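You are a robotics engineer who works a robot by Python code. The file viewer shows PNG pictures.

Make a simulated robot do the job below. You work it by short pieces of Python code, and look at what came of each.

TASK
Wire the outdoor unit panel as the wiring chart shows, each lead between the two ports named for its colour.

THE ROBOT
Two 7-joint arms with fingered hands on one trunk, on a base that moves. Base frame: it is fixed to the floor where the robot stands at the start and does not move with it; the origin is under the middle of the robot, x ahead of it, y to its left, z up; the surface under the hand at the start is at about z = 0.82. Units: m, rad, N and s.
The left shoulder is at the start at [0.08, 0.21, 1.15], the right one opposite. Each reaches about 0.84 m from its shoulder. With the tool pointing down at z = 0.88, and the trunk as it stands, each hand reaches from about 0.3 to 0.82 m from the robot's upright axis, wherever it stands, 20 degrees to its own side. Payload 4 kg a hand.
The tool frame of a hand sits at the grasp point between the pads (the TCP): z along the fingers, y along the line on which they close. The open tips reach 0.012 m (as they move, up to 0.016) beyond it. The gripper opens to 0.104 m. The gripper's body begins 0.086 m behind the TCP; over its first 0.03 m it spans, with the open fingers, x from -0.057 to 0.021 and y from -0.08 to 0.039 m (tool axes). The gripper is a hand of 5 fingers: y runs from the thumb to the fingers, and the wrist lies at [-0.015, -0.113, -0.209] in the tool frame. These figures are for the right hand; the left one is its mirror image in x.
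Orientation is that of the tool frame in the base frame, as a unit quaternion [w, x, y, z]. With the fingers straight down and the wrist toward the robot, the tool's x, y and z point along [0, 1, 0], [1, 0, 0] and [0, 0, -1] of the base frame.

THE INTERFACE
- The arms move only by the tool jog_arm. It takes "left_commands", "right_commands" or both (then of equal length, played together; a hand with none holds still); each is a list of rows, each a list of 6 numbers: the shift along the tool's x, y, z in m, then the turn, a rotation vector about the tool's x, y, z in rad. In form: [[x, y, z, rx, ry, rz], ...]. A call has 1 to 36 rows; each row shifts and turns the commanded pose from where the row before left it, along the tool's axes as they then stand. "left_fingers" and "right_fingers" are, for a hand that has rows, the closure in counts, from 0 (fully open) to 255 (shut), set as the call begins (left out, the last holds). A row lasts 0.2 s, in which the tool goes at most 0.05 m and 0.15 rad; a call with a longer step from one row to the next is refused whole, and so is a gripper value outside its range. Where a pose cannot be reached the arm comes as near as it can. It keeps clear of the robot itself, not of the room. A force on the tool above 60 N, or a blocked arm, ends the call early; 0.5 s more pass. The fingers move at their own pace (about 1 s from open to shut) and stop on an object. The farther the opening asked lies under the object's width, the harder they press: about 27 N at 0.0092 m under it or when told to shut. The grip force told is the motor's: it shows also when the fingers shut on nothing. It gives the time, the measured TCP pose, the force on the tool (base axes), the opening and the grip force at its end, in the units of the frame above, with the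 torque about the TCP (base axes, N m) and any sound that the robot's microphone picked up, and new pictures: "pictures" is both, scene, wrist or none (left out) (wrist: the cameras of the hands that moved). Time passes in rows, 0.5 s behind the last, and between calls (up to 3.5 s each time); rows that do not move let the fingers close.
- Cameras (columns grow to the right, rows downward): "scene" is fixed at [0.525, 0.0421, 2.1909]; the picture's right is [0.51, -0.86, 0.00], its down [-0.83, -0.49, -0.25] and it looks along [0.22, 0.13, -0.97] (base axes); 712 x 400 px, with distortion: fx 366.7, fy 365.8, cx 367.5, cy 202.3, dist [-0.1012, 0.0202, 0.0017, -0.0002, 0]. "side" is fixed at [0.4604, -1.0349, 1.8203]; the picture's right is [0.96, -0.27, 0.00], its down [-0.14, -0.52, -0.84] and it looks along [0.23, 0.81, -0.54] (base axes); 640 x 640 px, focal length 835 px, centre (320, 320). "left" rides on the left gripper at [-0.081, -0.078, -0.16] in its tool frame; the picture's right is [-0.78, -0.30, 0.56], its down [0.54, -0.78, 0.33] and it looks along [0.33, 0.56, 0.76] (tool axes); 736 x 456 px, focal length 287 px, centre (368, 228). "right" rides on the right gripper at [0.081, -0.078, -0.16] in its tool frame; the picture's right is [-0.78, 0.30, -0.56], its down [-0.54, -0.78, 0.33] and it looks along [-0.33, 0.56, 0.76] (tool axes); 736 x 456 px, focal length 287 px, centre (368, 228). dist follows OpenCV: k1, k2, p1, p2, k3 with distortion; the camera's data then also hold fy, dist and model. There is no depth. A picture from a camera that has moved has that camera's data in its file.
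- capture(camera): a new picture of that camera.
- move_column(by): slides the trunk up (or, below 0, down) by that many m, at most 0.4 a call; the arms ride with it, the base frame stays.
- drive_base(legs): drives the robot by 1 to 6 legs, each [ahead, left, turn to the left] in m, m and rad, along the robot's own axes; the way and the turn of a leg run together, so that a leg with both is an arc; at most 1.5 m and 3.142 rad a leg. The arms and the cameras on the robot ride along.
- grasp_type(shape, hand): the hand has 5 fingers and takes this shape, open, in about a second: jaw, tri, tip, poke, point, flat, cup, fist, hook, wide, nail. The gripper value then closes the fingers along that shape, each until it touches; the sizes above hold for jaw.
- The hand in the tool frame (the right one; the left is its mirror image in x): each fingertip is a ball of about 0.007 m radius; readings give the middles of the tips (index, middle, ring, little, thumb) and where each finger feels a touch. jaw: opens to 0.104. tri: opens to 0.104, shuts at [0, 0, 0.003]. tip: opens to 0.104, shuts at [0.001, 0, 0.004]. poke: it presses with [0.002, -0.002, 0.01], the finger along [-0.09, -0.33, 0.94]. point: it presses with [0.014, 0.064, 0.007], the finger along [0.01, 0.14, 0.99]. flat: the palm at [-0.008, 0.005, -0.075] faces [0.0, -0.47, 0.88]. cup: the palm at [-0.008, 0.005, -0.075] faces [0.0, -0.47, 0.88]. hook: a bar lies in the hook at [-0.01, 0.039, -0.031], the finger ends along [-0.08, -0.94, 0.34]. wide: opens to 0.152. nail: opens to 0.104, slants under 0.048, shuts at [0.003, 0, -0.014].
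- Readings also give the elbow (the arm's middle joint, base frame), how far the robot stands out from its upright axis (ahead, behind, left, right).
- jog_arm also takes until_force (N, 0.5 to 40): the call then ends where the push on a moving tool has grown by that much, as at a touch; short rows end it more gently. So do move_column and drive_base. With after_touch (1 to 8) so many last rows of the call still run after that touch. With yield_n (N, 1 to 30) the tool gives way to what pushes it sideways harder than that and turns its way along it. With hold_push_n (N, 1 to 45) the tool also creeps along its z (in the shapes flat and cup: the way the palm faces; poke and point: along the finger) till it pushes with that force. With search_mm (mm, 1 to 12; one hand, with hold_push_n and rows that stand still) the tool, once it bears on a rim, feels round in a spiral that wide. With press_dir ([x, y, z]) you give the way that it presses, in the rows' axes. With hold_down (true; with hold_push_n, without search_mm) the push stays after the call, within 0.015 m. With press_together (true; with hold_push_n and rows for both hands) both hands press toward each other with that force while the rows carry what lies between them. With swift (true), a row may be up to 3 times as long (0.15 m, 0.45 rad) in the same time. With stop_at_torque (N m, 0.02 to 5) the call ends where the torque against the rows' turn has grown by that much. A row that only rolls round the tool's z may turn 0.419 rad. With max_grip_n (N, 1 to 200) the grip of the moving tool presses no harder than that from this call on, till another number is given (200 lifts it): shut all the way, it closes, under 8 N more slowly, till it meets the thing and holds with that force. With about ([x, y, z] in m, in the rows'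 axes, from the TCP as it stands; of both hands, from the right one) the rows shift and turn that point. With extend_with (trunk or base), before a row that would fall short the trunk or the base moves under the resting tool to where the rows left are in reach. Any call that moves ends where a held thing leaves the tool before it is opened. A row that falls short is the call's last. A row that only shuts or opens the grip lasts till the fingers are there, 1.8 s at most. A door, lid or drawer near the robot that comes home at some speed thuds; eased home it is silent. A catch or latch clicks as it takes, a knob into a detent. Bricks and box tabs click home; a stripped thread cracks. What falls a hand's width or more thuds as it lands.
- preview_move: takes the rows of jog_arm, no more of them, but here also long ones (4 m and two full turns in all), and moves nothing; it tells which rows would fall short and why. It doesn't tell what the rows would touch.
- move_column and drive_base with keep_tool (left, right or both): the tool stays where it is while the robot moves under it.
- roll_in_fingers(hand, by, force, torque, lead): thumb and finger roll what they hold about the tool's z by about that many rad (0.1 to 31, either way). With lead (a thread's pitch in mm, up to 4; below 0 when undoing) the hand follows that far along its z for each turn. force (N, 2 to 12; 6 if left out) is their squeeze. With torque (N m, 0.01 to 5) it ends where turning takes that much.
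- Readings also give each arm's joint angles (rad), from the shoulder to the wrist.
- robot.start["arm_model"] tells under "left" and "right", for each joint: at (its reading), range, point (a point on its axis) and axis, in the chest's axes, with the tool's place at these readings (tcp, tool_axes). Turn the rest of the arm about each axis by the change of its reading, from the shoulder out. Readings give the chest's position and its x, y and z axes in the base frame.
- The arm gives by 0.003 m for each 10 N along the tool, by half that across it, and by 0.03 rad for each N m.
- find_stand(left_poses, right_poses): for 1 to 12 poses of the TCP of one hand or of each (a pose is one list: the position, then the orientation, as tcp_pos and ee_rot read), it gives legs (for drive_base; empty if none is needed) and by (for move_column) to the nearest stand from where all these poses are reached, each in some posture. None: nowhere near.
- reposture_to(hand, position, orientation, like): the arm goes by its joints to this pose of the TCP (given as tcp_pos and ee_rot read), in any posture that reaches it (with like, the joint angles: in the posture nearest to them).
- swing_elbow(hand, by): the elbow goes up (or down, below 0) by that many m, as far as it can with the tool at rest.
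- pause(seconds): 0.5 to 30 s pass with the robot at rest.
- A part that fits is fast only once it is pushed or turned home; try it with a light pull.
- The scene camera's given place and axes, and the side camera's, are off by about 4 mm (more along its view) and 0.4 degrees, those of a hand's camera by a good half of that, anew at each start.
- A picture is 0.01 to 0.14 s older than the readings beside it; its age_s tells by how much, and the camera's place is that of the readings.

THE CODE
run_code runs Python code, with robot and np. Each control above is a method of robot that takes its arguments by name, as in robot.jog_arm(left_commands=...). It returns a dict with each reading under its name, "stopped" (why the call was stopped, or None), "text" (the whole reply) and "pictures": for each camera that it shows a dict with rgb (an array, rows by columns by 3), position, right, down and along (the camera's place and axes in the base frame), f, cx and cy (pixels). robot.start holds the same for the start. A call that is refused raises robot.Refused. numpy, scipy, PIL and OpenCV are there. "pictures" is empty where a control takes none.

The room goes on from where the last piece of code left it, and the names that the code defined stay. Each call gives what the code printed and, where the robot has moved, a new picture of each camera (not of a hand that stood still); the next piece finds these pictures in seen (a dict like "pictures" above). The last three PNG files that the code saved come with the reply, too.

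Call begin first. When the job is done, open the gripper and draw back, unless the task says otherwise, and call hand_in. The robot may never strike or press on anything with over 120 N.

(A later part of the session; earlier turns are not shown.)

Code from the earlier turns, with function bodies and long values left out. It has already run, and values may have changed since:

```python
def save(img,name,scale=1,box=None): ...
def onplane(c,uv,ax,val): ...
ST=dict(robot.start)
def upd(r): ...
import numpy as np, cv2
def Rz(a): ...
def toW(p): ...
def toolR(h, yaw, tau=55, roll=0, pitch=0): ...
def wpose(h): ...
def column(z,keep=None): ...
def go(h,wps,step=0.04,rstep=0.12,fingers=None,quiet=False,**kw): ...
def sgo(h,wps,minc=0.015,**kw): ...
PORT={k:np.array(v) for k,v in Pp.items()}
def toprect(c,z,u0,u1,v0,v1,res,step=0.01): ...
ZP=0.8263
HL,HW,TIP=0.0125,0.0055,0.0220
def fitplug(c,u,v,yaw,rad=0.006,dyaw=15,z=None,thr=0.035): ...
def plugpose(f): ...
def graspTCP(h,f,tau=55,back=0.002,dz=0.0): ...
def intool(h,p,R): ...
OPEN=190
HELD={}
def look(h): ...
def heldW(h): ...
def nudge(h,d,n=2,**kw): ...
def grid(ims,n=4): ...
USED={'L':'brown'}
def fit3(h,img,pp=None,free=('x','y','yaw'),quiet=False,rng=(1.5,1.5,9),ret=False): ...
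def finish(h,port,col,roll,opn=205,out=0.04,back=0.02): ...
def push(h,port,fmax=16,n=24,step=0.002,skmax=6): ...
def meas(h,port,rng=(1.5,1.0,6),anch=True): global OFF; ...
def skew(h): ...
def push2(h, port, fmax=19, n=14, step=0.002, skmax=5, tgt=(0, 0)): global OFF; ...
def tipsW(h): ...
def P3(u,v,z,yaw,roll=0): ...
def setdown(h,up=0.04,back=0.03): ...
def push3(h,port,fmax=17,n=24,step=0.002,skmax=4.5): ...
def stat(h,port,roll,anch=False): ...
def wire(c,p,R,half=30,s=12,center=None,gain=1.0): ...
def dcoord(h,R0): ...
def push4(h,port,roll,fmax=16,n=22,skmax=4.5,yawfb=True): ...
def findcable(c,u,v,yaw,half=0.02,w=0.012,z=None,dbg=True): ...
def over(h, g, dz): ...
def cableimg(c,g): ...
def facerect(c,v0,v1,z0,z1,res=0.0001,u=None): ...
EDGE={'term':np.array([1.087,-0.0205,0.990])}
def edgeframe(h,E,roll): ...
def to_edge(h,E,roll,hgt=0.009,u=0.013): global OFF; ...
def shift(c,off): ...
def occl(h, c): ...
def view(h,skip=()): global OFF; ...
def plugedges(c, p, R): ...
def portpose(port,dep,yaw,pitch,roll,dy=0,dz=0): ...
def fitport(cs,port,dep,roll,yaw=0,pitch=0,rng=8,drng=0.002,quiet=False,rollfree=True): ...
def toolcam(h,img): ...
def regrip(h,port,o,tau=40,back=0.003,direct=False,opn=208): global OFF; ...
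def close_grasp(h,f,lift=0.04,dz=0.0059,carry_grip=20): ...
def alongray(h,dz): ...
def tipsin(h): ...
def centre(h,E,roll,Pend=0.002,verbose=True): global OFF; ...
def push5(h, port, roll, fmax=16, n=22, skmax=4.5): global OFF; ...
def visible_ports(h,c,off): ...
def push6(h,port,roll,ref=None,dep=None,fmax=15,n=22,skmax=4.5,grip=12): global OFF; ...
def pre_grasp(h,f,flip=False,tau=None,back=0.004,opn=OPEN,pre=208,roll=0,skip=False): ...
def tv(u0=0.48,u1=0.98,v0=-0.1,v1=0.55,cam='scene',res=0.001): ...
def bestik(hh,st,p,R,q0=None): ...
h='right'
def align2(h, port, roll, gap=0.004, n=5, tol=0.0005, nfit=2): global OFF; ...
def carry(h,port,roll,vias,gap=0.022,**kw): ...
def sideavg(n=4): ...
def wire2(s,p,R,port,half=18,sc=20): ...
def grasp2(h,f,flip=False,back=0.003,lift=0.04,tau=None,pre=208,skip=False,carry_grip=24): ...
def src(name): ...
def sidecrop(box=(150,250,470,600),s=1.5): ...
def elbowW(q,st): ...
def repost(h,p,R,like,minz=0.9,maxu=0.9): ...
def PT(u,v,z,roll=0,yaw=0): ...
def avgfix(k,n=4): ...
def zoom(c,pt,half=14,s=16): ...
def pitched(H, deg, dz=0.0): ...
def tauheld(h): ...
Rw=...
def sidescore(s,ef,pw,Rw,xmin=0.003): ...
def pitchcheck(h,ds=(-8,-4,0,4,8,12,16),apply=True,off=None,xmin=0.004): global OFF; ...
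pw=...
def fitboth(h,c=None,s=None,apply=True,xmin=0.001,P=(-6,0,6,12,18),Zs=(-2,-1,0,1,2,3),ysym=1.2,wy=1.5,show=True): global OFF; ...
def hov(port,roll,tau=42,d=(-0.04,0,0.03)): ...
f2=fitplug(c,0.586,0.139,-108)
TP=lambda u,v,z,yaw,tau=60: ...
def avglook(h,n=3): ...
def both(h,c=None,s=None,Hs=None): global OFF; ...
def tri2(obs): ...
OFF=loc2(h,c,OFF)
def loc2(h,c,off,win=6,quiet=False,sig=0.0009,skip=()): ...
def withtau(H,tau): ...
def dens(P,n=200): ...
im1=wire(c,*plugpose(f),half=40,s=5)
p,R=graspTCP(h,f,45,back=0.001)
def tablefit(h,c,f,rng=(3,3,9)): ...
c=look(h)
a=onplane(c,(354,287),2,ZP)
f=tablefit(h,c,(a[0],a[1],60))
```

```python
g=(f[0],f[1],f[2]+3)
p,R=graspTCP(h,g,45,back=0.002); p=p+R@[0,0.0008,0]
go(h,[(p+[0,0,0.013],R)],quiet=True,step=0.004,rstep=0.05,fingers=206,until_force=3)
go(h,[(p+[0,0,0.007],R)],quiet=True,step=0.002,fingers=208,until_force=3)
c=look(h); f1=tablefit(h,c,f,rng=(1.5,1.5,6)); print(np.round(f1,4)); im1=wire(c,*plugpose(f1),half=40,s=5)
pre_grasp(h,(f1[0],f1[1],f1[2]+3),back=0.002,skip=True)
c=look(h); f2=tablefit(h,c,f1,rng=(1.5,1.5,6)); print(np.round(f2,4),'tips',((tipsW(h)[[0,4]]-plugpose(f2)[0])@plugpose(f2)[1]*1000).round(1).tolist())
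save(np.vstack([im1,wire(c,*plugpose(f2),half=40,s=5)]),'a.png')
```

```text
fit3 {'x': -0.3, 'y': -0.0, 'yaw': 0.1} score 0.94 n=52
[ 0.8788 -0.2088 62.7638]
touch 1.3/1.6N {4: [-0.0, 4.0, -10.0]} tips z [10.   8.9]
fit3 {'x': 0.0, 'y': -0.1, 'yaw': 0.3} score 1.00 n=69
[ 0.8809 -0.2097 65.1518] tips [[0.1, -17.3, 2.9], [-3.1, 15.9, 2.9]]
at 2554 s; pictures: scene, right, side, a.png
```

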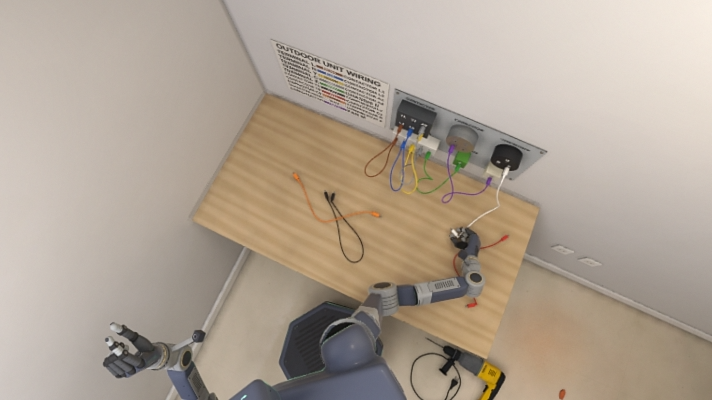

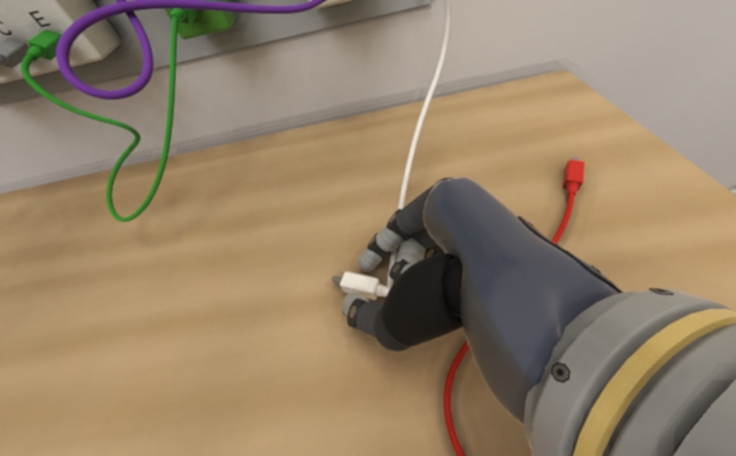

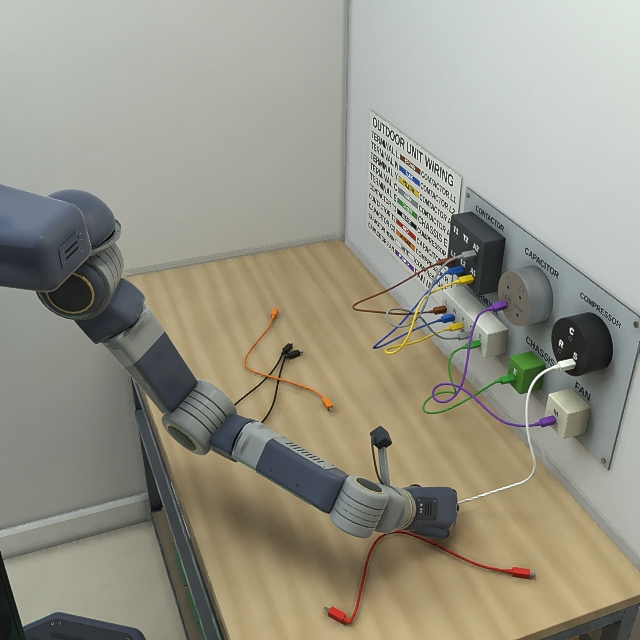

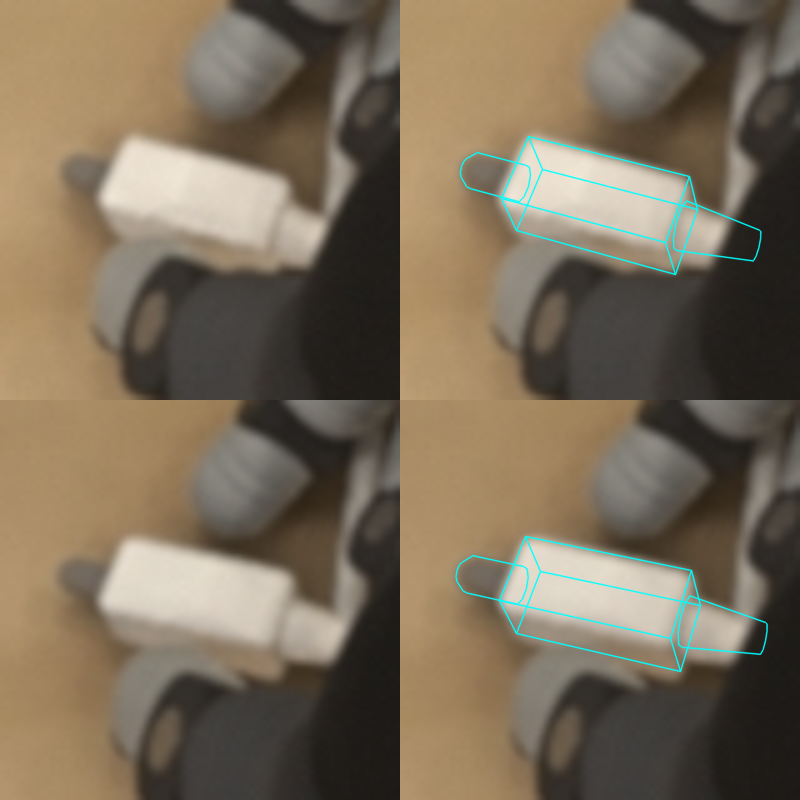

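```python
nudge(h,Rz(np.radians(f2[2]))@[-0.0025,0,0],3)
c=look(h); f3=tablefit(h,c,f2,rng=(1.5,1.5,6)); print(np.round(f3,4),toW(upd(robot.pause(seconds=0.5))[h+'_mean force']).round(1))
im=close_grasp(h,f3,lift=0.04,carry_grip=20); save(im,'a.png')
```

```text
fit3 {'x': 0.0, 'y': 0.0, 'yaw': 0.0} score 1.02 n=72
[ 0.8796 -0.2088 63.6768] [ 0.8 -0.   2.3]
inhand fit {'x': -0.3, 'y': 1.6, 'yaw': -2.6}
fit3 {'x': -0.2, 'y': 0.4, 'yaw': -1.0} score 0.83 n=44
fit3 {'x': -0.5, 'y': -0.3, 'yaw': 8.9} score 0.85 n=49
e -0.1 F [-0.3  0.1  2.3] g 9 tips in plug frame mm [[-1.3, -9.8, 5.6], [-3.2, 12.2, 3.1]]
at 2562 s; pictures: scene, right, side, a.png
```

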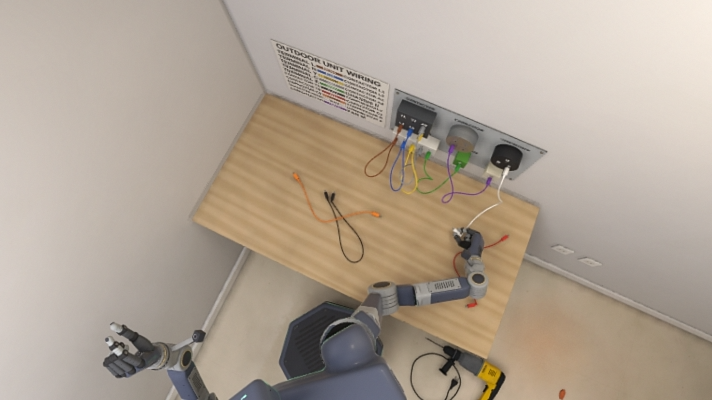

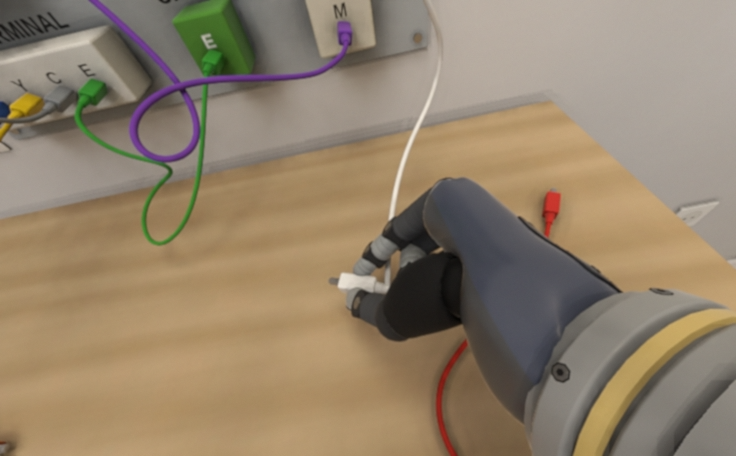

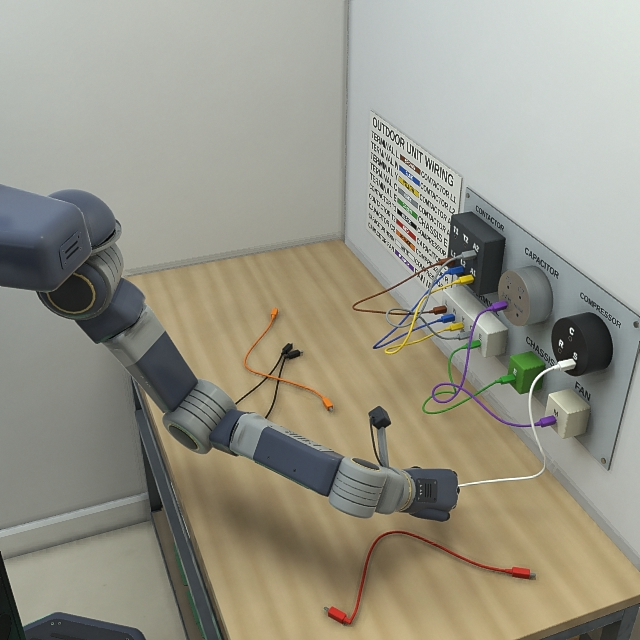

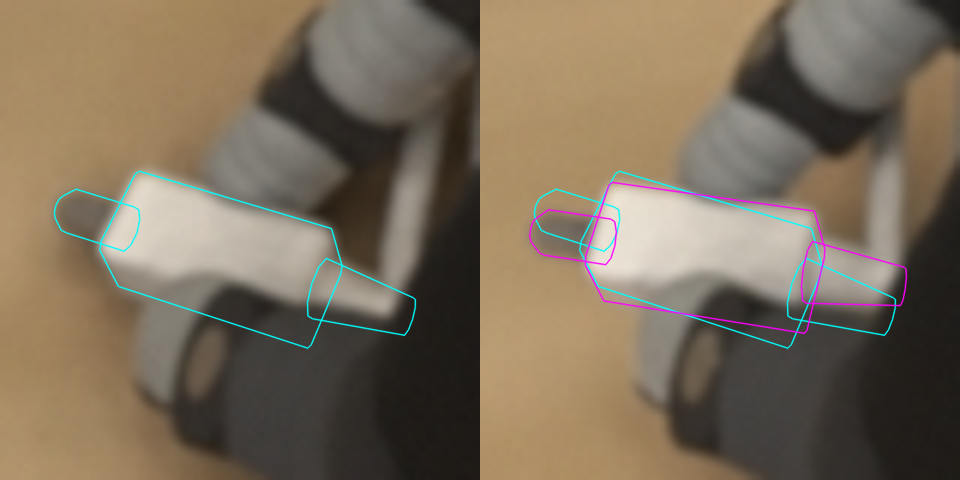

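```python
for i in range(3):
    nudge(h,[0.001,0,0.001],1); c=look(h); HELD[h]=fit3(h,c['rgb'],quiet=True); print(tipsin(h),ST[h+'_gripper_force'],np.round(np.array(ST[h+'_fingertips'])[[0,4]]*1000,1).tolist())
save(wire(avglook(h),*heldW(h),half=32,s=7,gain=1.1),'a.png')
```

```text
[[-1.4, -9.7, 5.6], [-3.2, 12.3, 3.1]] 8.7 [[3.2, 9.0, 3.6], [-1.0, -12.8, 3.0]]
[[-1.5, -9.7, 5.6], [-3.2, 12.3, 3.1]] 8.7 [[3.2, 9.0, 3.6], [-1.0, -12.8, 3.0]]
[[-1.5, -9.7, 5.6], [-3.2, 12.3, 3.1]] 9.1 [[3.2, 9.0, 3.6], [-1.0, -12.8, 3.0]]
at 2567 s; pictures: scene, right, side, a.png
```

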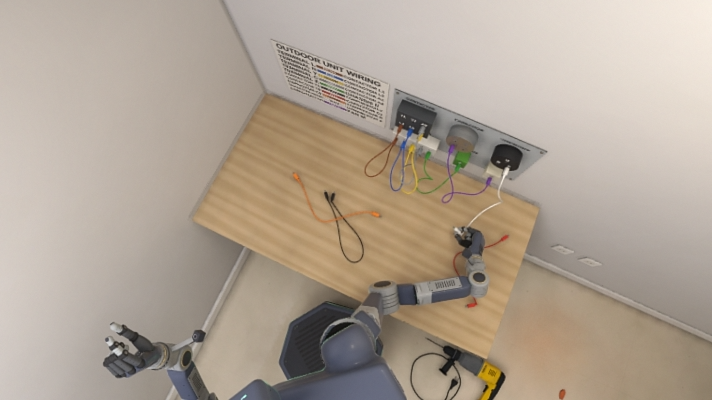

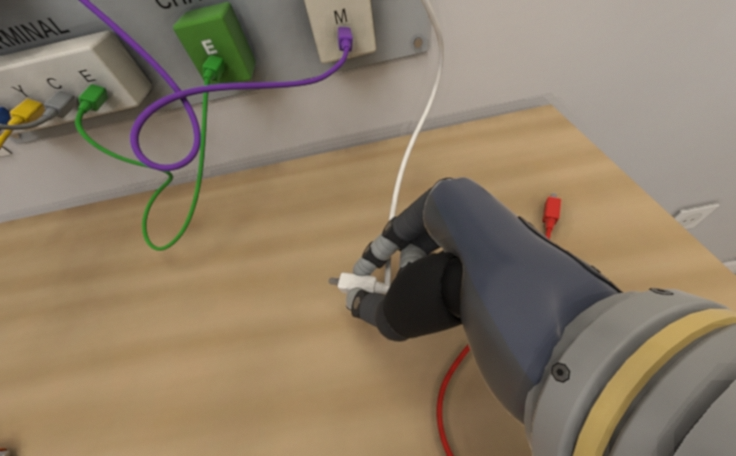

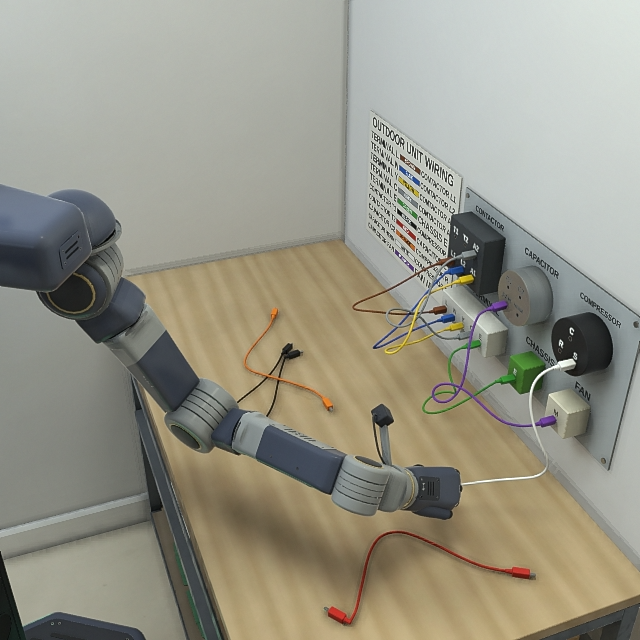

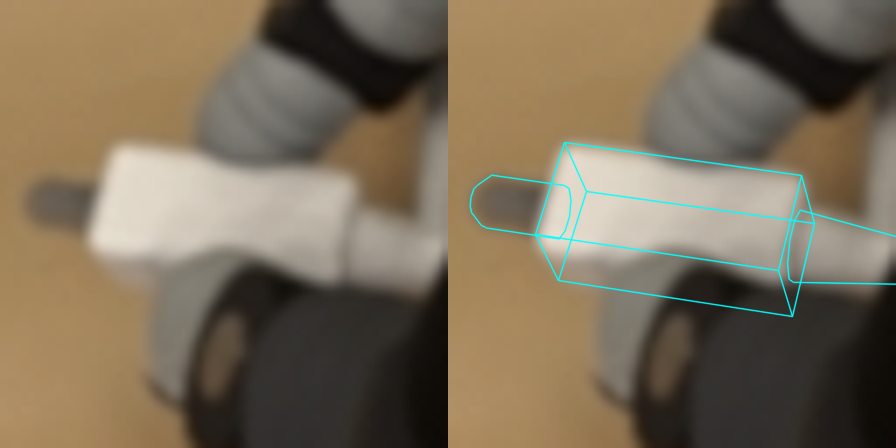

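```python
sgo(h,[PT(0.89,-0.215,0.94,0,55),PT(0.91,-0.215,1.03,5,25)],step=0.01,rstep=0.06,quiet=True)
column(1.265,keep=h)
ims=[sidecrop((340,240,640,560),1.5)]
sgo(h,[PT(0.96,-0.18,1.04,20,0)],step=0.01,rstep=0.06,quiet=True,minc=0.01); ims.append(sidecrop((340,240,640,560),1.5))
c=look(h); HELD[h]=fit3(h,c['rgb']); print(tipsin(h))
r=go(h,[PT(1.025,-0.16,1.02,45,0)],step=0.008,rstep=0.05,quiet=True,until_force=3); ims.append(sidecrop((340,240,640,560),1.5))
print('elbow',toW(ST[h+'_elbow']).round(2),ST[h+'_joint angles'])
c=look(h); OFF=loc2(h,c,OFF); HELD[h]=fit3(h,c['rgb']); print(tipsin(h))
save(wire(c,*heldW(h),half=32,s=7,gain=1.1),'a.png'); save(np.hstack(ims),'b.png')
```

```text
fit3 {'x': -0.1, 'y': 0.0, 'yaw': 0.6} score 0.86 n=54
[[-1.5, -9.7, 5.6], [-3.0, 12.3, 3.1]]
elbow [0.66 0.01 1.11] [0.908, 1.049, 0.801, 1.096, -0.436, -1.417, 1.51]
off [-2.3 -1.3  1.2] sd [0.2 0.1 0.2] rot [ 0.03 -0.04 -0.05] HERM:0.94/0.1 M:0.91/0.2 cC:0.99/0.0 cR:0.99/0.0 cS:0.99/0.2 chE:0.98/0.7
fit3 {'x': -0.0, 'y': 0.4, 'yaw': -0.6} score 0.83 n=54
[[-1.4, -10.1, 5.6], [-3.1, 11.9, 3.1]]
at 2578 s; pictures: scene, right, left, side, a.png, b.png
```

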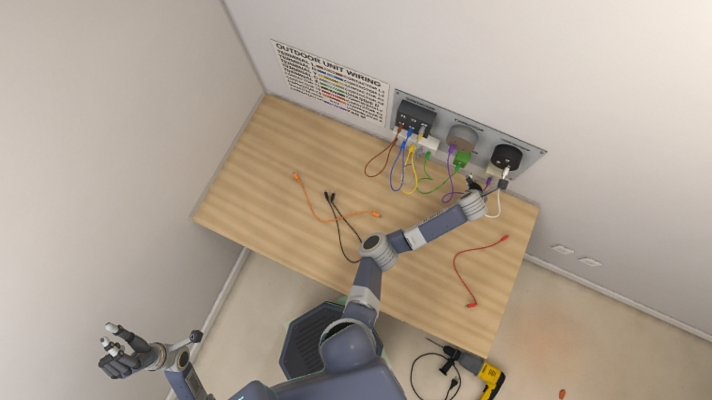

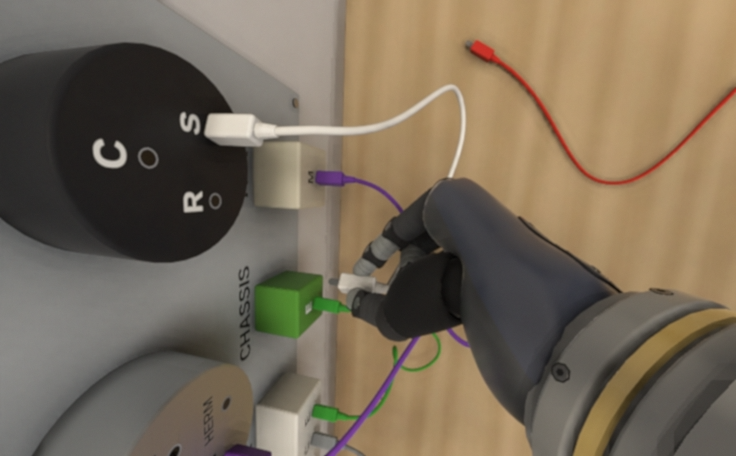

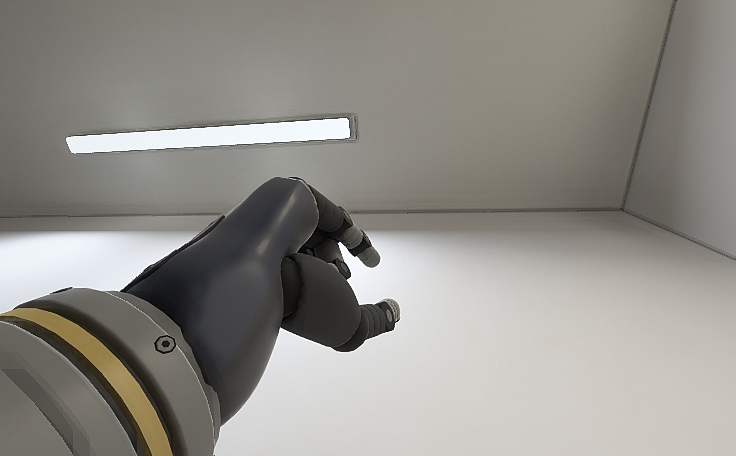

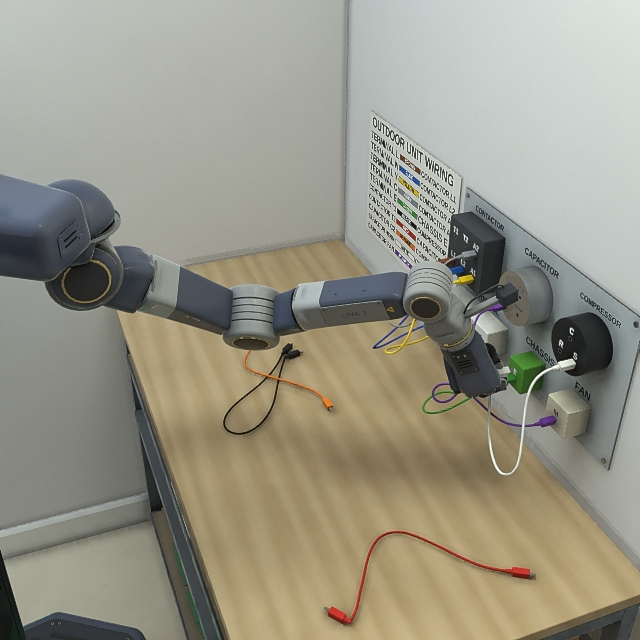

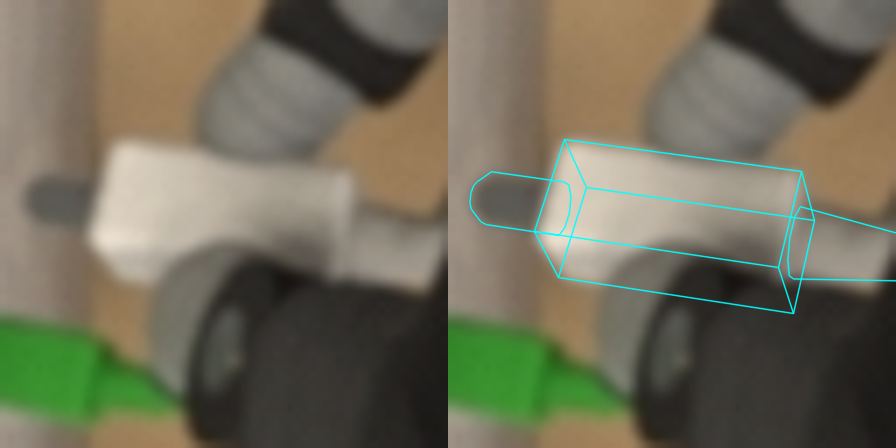

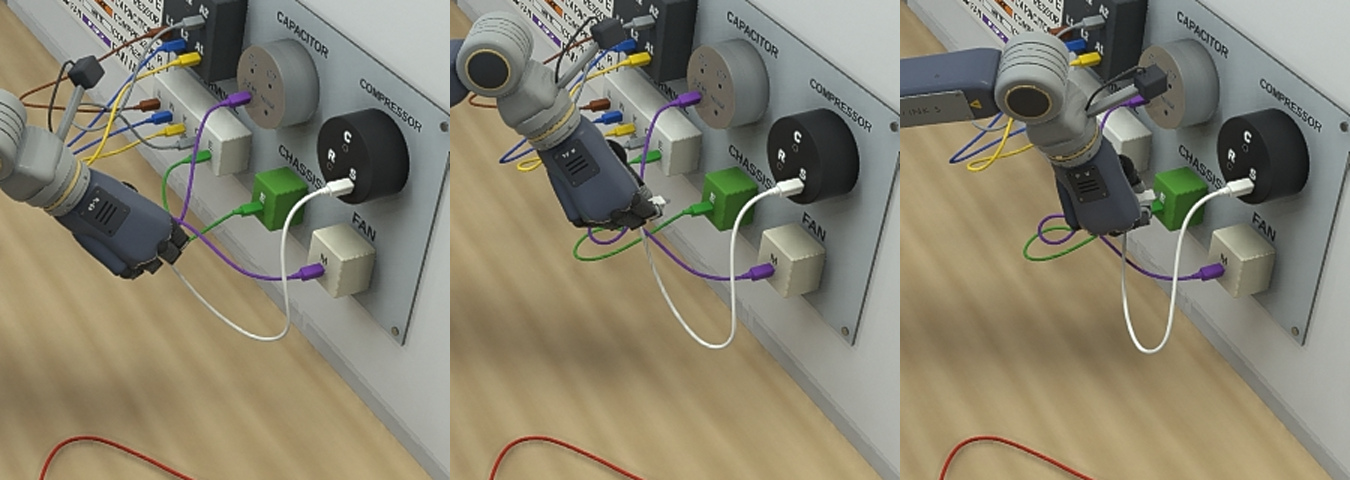

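```python
im=centre(h,EDGE['ch'],45,Pend=0.0024); save(im,'a.png')
r=go(h,[PT(1.035,-0.14,1.06,15,0)],step=0.008,rstep=0.05,quiet=True,until_force=3)
def taus(h,ts=(43,47,51),dz=0):
    upd(robot.pause(seconds=0.8)); c=avglook(h,4); s=avgfix('side',5); Hs=[]
    for tau in ts:
        Hd=fit3(h,c['rgb'],pitched(withtau(HELD[h],tau),0,dz),quiet=True); Hd=fit3(h,c['rgb'],Hd,quiet=True); Hs.append(Hd)
        print(tau,((c['tipsT']-Hd[0])@Hd[1]*1000).round(1).tolist(),((Hd[0]+Hd[1][:,0]*TIP)*1000).round(1))
    return Hs,both(h,c,s,Hs)
Hs,im=taus(h); save(im,'b.png')
save(fitboth(h,apply=False,P=(-3,0,3,6),Zs=(-1,0,1),xmin=0.0),'c.png')
```

```text
over edge [13.   0.1 12.5] [-0.1  0.1]
 over edge [12.8 -0.4  8.5] [-0.1 -0. ]
  -0.4/8.6/-0.2N -0.0/7.7/1.4N 0.3/6.8/2.3N 0.4/6.6/4.1N 0.4/6.9/4.6N -0.0/6.7/5.3N 0.4/6.3/5.9N 0.2/6.2/5.7N 0.5/5.9/6.1N 0.5/5.8/6.1N 0.4/4.8/5.5N 0.5/4.8/5.3N 0.4/4.4/5.8N 0.5/3.5/5.0N 0.3/2.4/5.9N  slid 2.6
fit3 {'x': 0.3, 'y': -0.6, 'yaw': -1.1} score 0.95 n=53
 tips in plug frame mm [[-2.4, -9.7, 0.1], [-3.1, 12.4, 1.2]]
43 [[-2.5, -9.1, 0.1], [-2.9, 13.1, 1.2]] [16.8 -0.9 22.7]
47 [[-2.6, -9.1, 0.1], [-2.2, 13.1, 1.2]] [17.9 -1.8 21.4]
51 [[-2.6, -9.1, 0.1], [-1.4, 13.0, 1.2]] [18.7 -2.6 19.8]
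  start 3 1 cost -188.5 tau 46.9 [[-2.5, -9.8, -1.3], [-2.1, 12.3, -0.1]] tip [18.6 -2.5 20.3]
  start 0 1 cost -188.6 tau 47.0 [[-2.5, -9.9, -1.4], [-2.2, 12.2, -0.0]] tip [18.7 -2.4 20.3]
  start 6 1 cost -188.4 tau 47.3 [[-2.5, -9.9, -1.2], [-2.2, 12.2, -0.0]] tip [18.7 -2.4 20.2]
at 2619 s; pictures: scene, right, side, a.png, b.png, c.png
```

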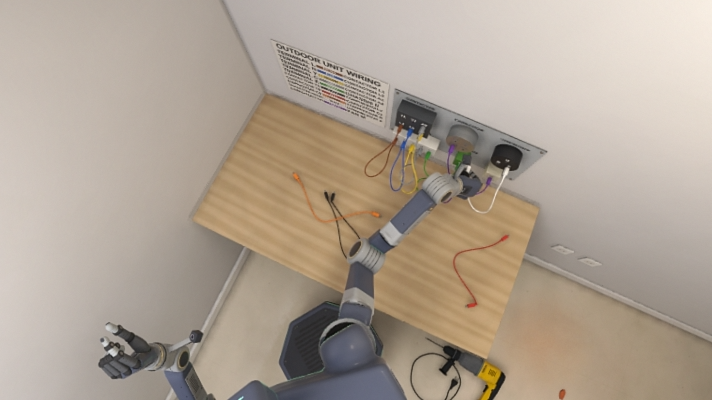

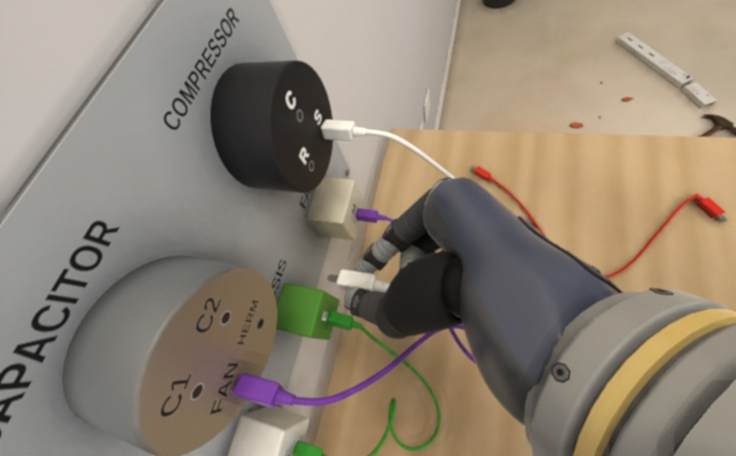

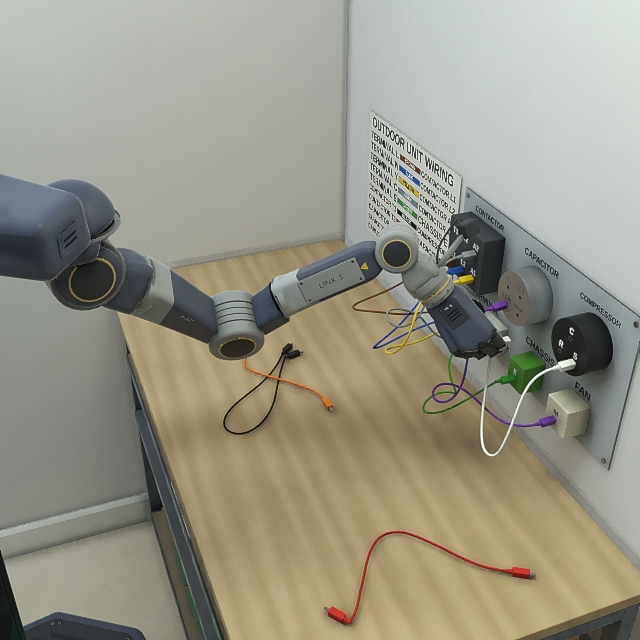

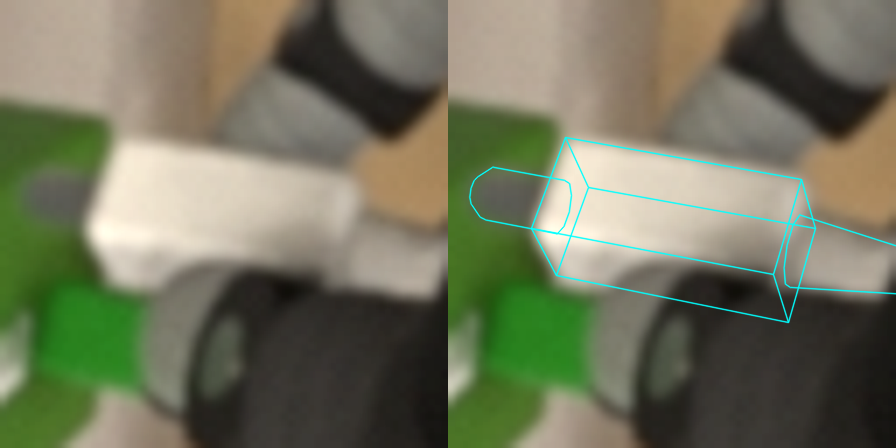

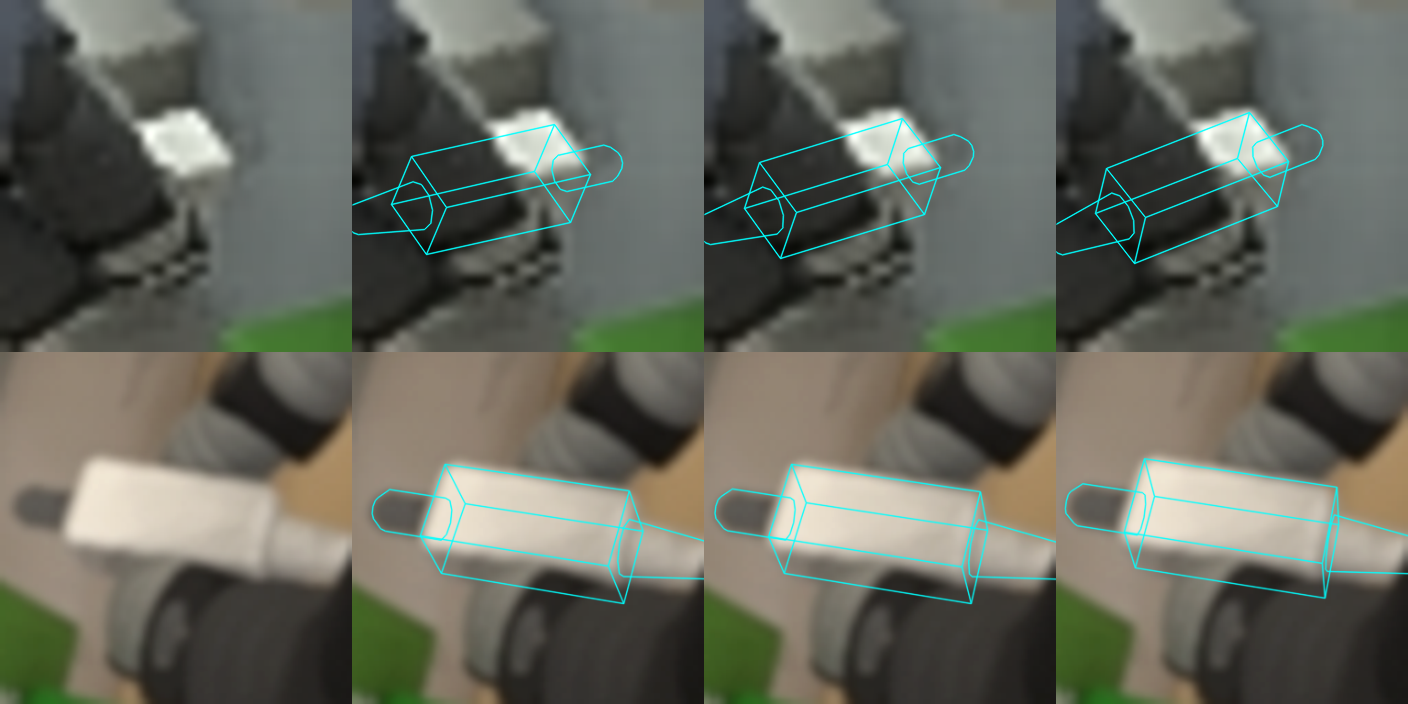

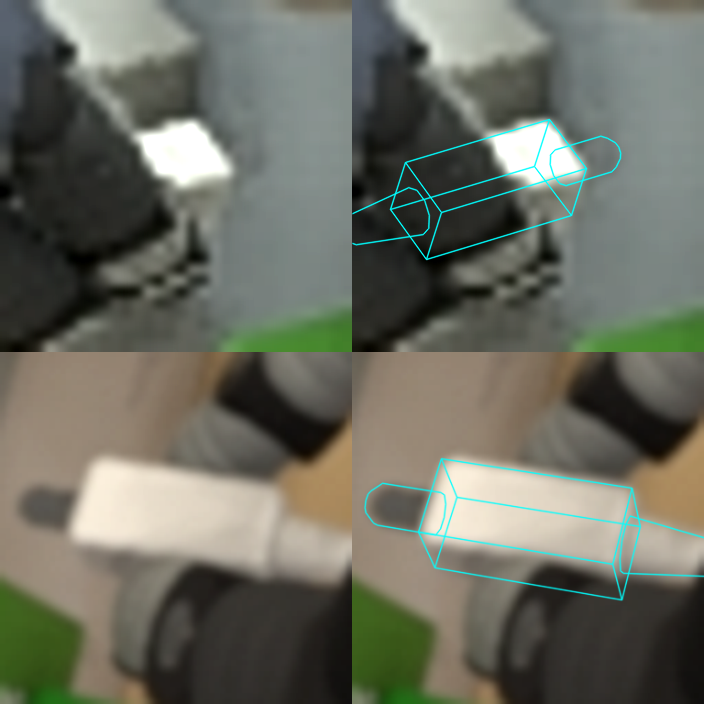

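```python
HELD[h]=fit3(h,look(h)['rgb'],pitched(Hs[1],0,0.0009)); roll=42
column(1.29,keep=h)
carry(h,'HERM',roll,[(PORT['HERM']+OFF+[-0.035,-0.015,0.0],35,0)],until_force=4)
im=align2(h,'HERM',roll); save(im,'a.png'); save(both(h),'b.png')
```

```text
fit3 {'x': -0.3, 'y': 0.4, 'yaw': 0.1} score 0.80 n=57
 q [0.787, 1.105, 0.742, 1.1, -0.531, -1.463, 1.614] elbow [0.66 0.05 1.14]
off [-1.7 -0.2  1.7] sd [0.2 0.1 0.3] rot [-0.06 -0.2  -0.25] C1:0.96/0.0 C2:0.93/0.1 HERM:0.93/0.2 M:0.91/0.2 cC:0.97/0.1 cR:0.98/0.1 cS:0.98/0.3 chE:0.92/0.6
 fits differ by 0.4 deg, moved 1.4 deg [[-1.7, -10.1, -0.8], [-1.7, 12.0, 0.3]]
 align [-4.6 -0.  -0.2] ang 0.1
at 2628 s; pictures: scene, right, left, side, a.png, b.png
```

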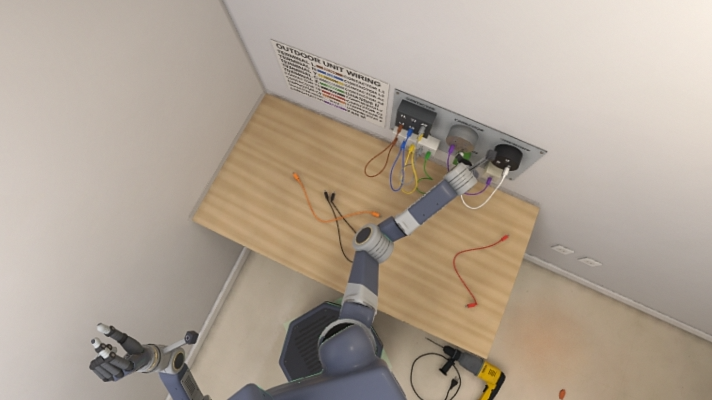

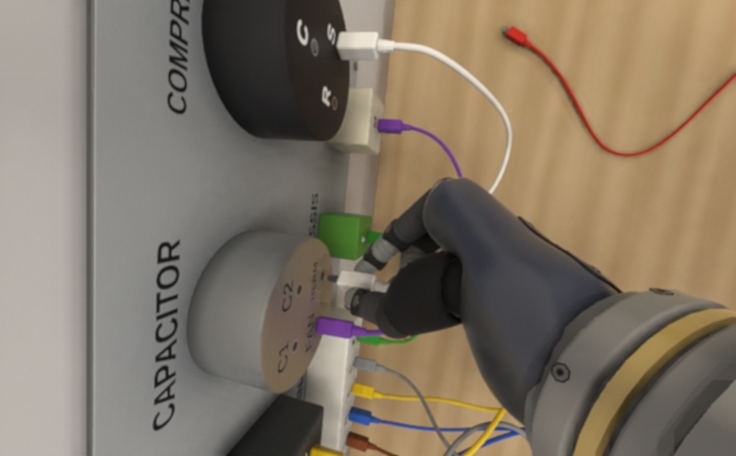

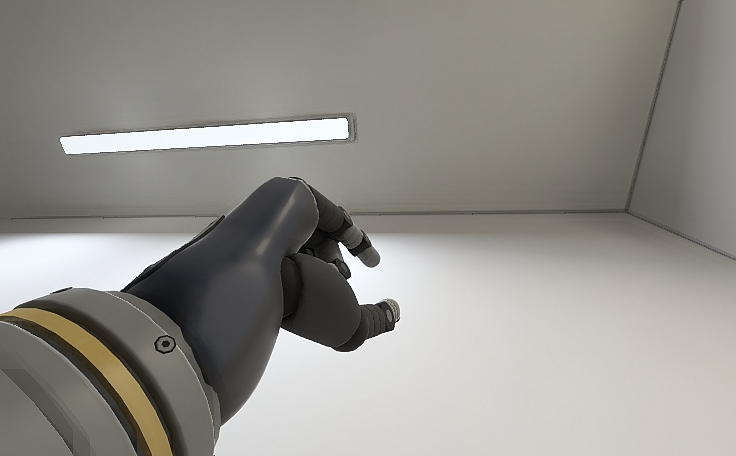

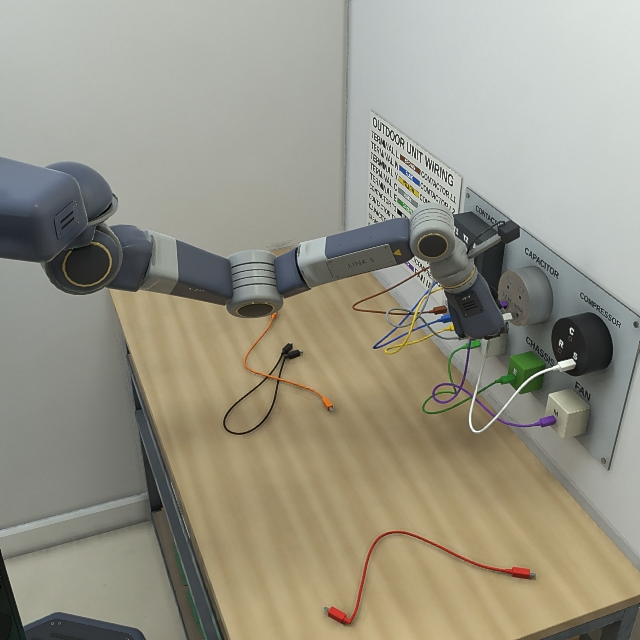

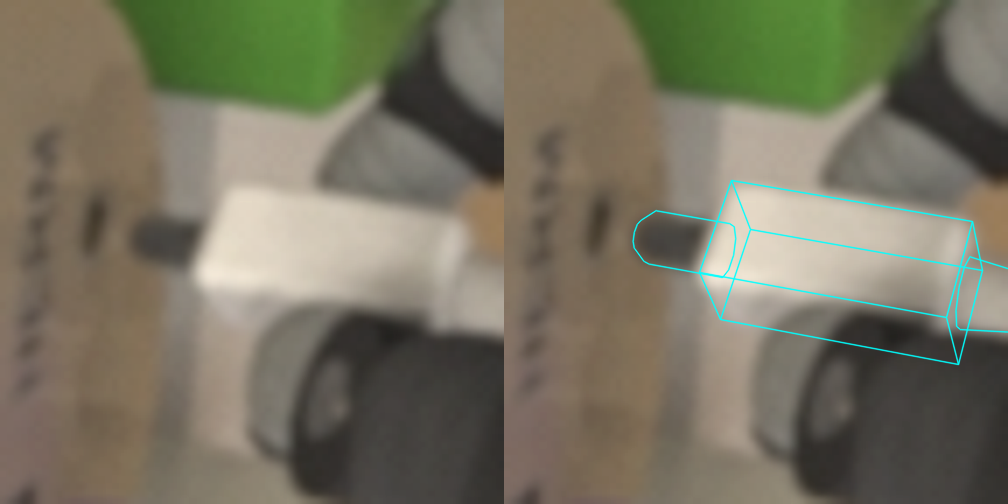

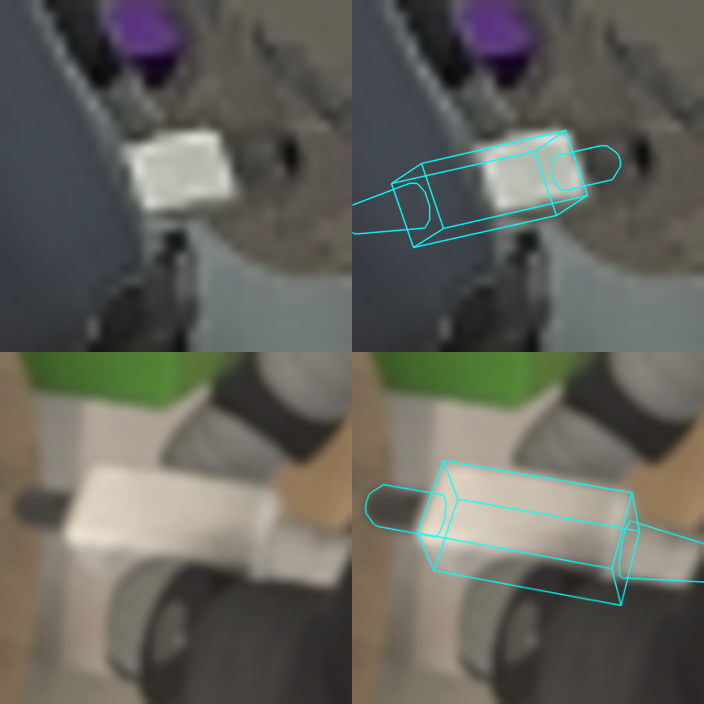

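```python
sn,ims=push7(h,'HERM',roll); print(sn); save(grid(ims[-8:]),'a.png')
```

```text
dep -4.5 tip [ 0.1 -0.1] e [-0.  0.] F [-0.   0.4 -0.3] g6 sk0.4 
 dep -2.3 tip [0.4 0.2] e [0.3 0.3] F [-0.1 -0.6 -0. ] g5 sk0.4 
 dep -0.5 tip [ 0.2 -0.2] e [-0.1 -0.1] F [ 0.  -0.  -0.4] g5 sk0.4 
 dep 0.4 n img 1.2 pinch 0.7 e [ 0.8 -0.6] F [-0.4 -0.5  0.2] g5 sk0.4 
 dep 1.2 n img -0.4 pinch -0.8 e [-0.3  0.7] F [-1.9 -0.2  0.1] g6 sk0.4 
 dep 2.0 n img -0.5 pinch -1.5 e [-1.1 -0.2] F [-2.8 -0.2 -0. ] g12 sk0.7 
 dep 2.7 n img -0.2 pinch -1.1 e [-0.7 -0.1] F [-4.5 -0.5  0.1] g12 sk0.7 
 dep 3.8 n img -0.4 pinch -1.3 e [-1.  -0.2] F [-6.6 -0.2  0. ] g12 sk0.7 
 dep 4.7 n img -0.2 pinch -0.9 e [-0.2  0.7] F [-9.1 -0.7 -0.4] g12 sk0.7 
 dep 5.3 n img 0.6 pinch -0.4 e [0.4 0.3] F [-11.4  -0.9  -0.3] g13 sk0.7 
 dep 9.3 n img 0.5 pinch -0.4 e [ 0.2 -0. ] F [-8.6 -0.9 -0.6] g12 sk0.3 ['heard: snap']
True
at 2641 s; pictures: scene, right, side, a.png
```

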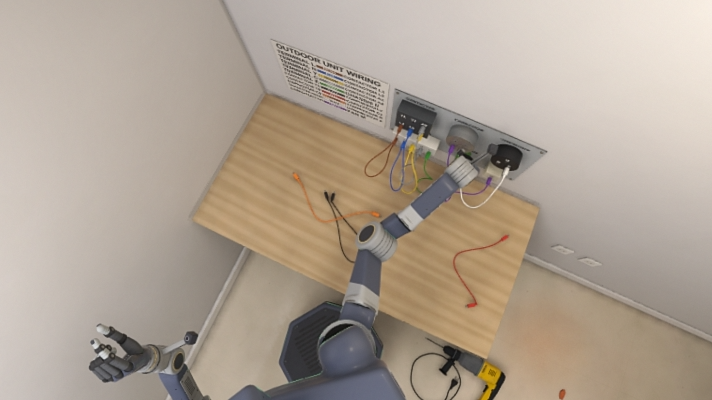

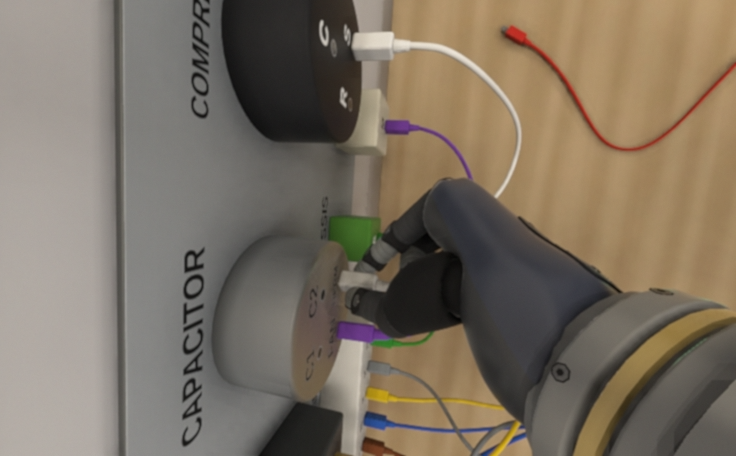

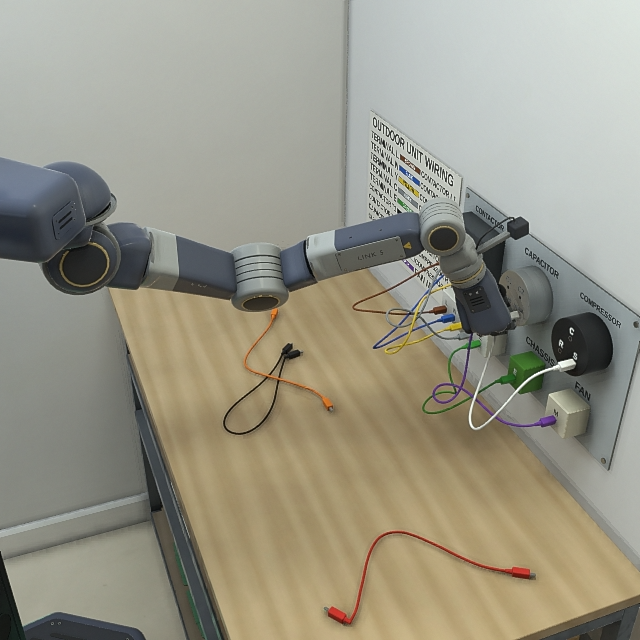

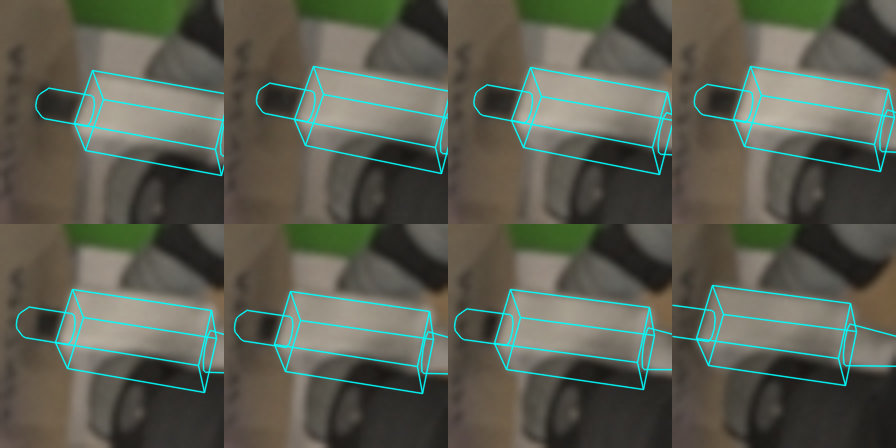

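```python
im=finish(h,'HERM','white',roll,opn=211,out=0.03,back=0.02); save(im,'a.png')
p,R=wpose(h)
sgo(h,[(p+[-0.05,0,0.04],None),(np.array([0.88,-0.06,1.14]),toolR(h,10,45,10)),(np.array([0.78,0.12,1.05]),toolR(h,30,50))],step=0.02,rstep=0.08,quiet=True,fingers=OPEN)
print('elbow',toW(ST[h+'_elbow']).round(2),ST[h+'_joint angles'],USED)
c=look(h); save(toprect(c,ZP,0.6,0.95,0.0,0.55,0.0007,0.05),'b.png')
```

```text
seat F [-10.4   0.4  -0.5] []
 pull F [ 3.1 -0.8  0.8] moved -2.2
elbow [0.42 0.02 0.99] [0.016, 0.175, 0.271, 2.107, -0.784, -1.63, 1.641] {'L': 'brown', 'L1': 'brown', 'N': 'blue', 'L2': 'blue', 'Y': 'yellow', 'A1': 'yellow', 'C': 'grey', 'A2': 'grey', 'E': 'green', 'chE': 'green', 'M': 'purple', 'FAN': 'purple', 'cS': 'white', 'HERM': 'white'}
at 2660 s; pictures: scene, right, side, a.png, b.png
```

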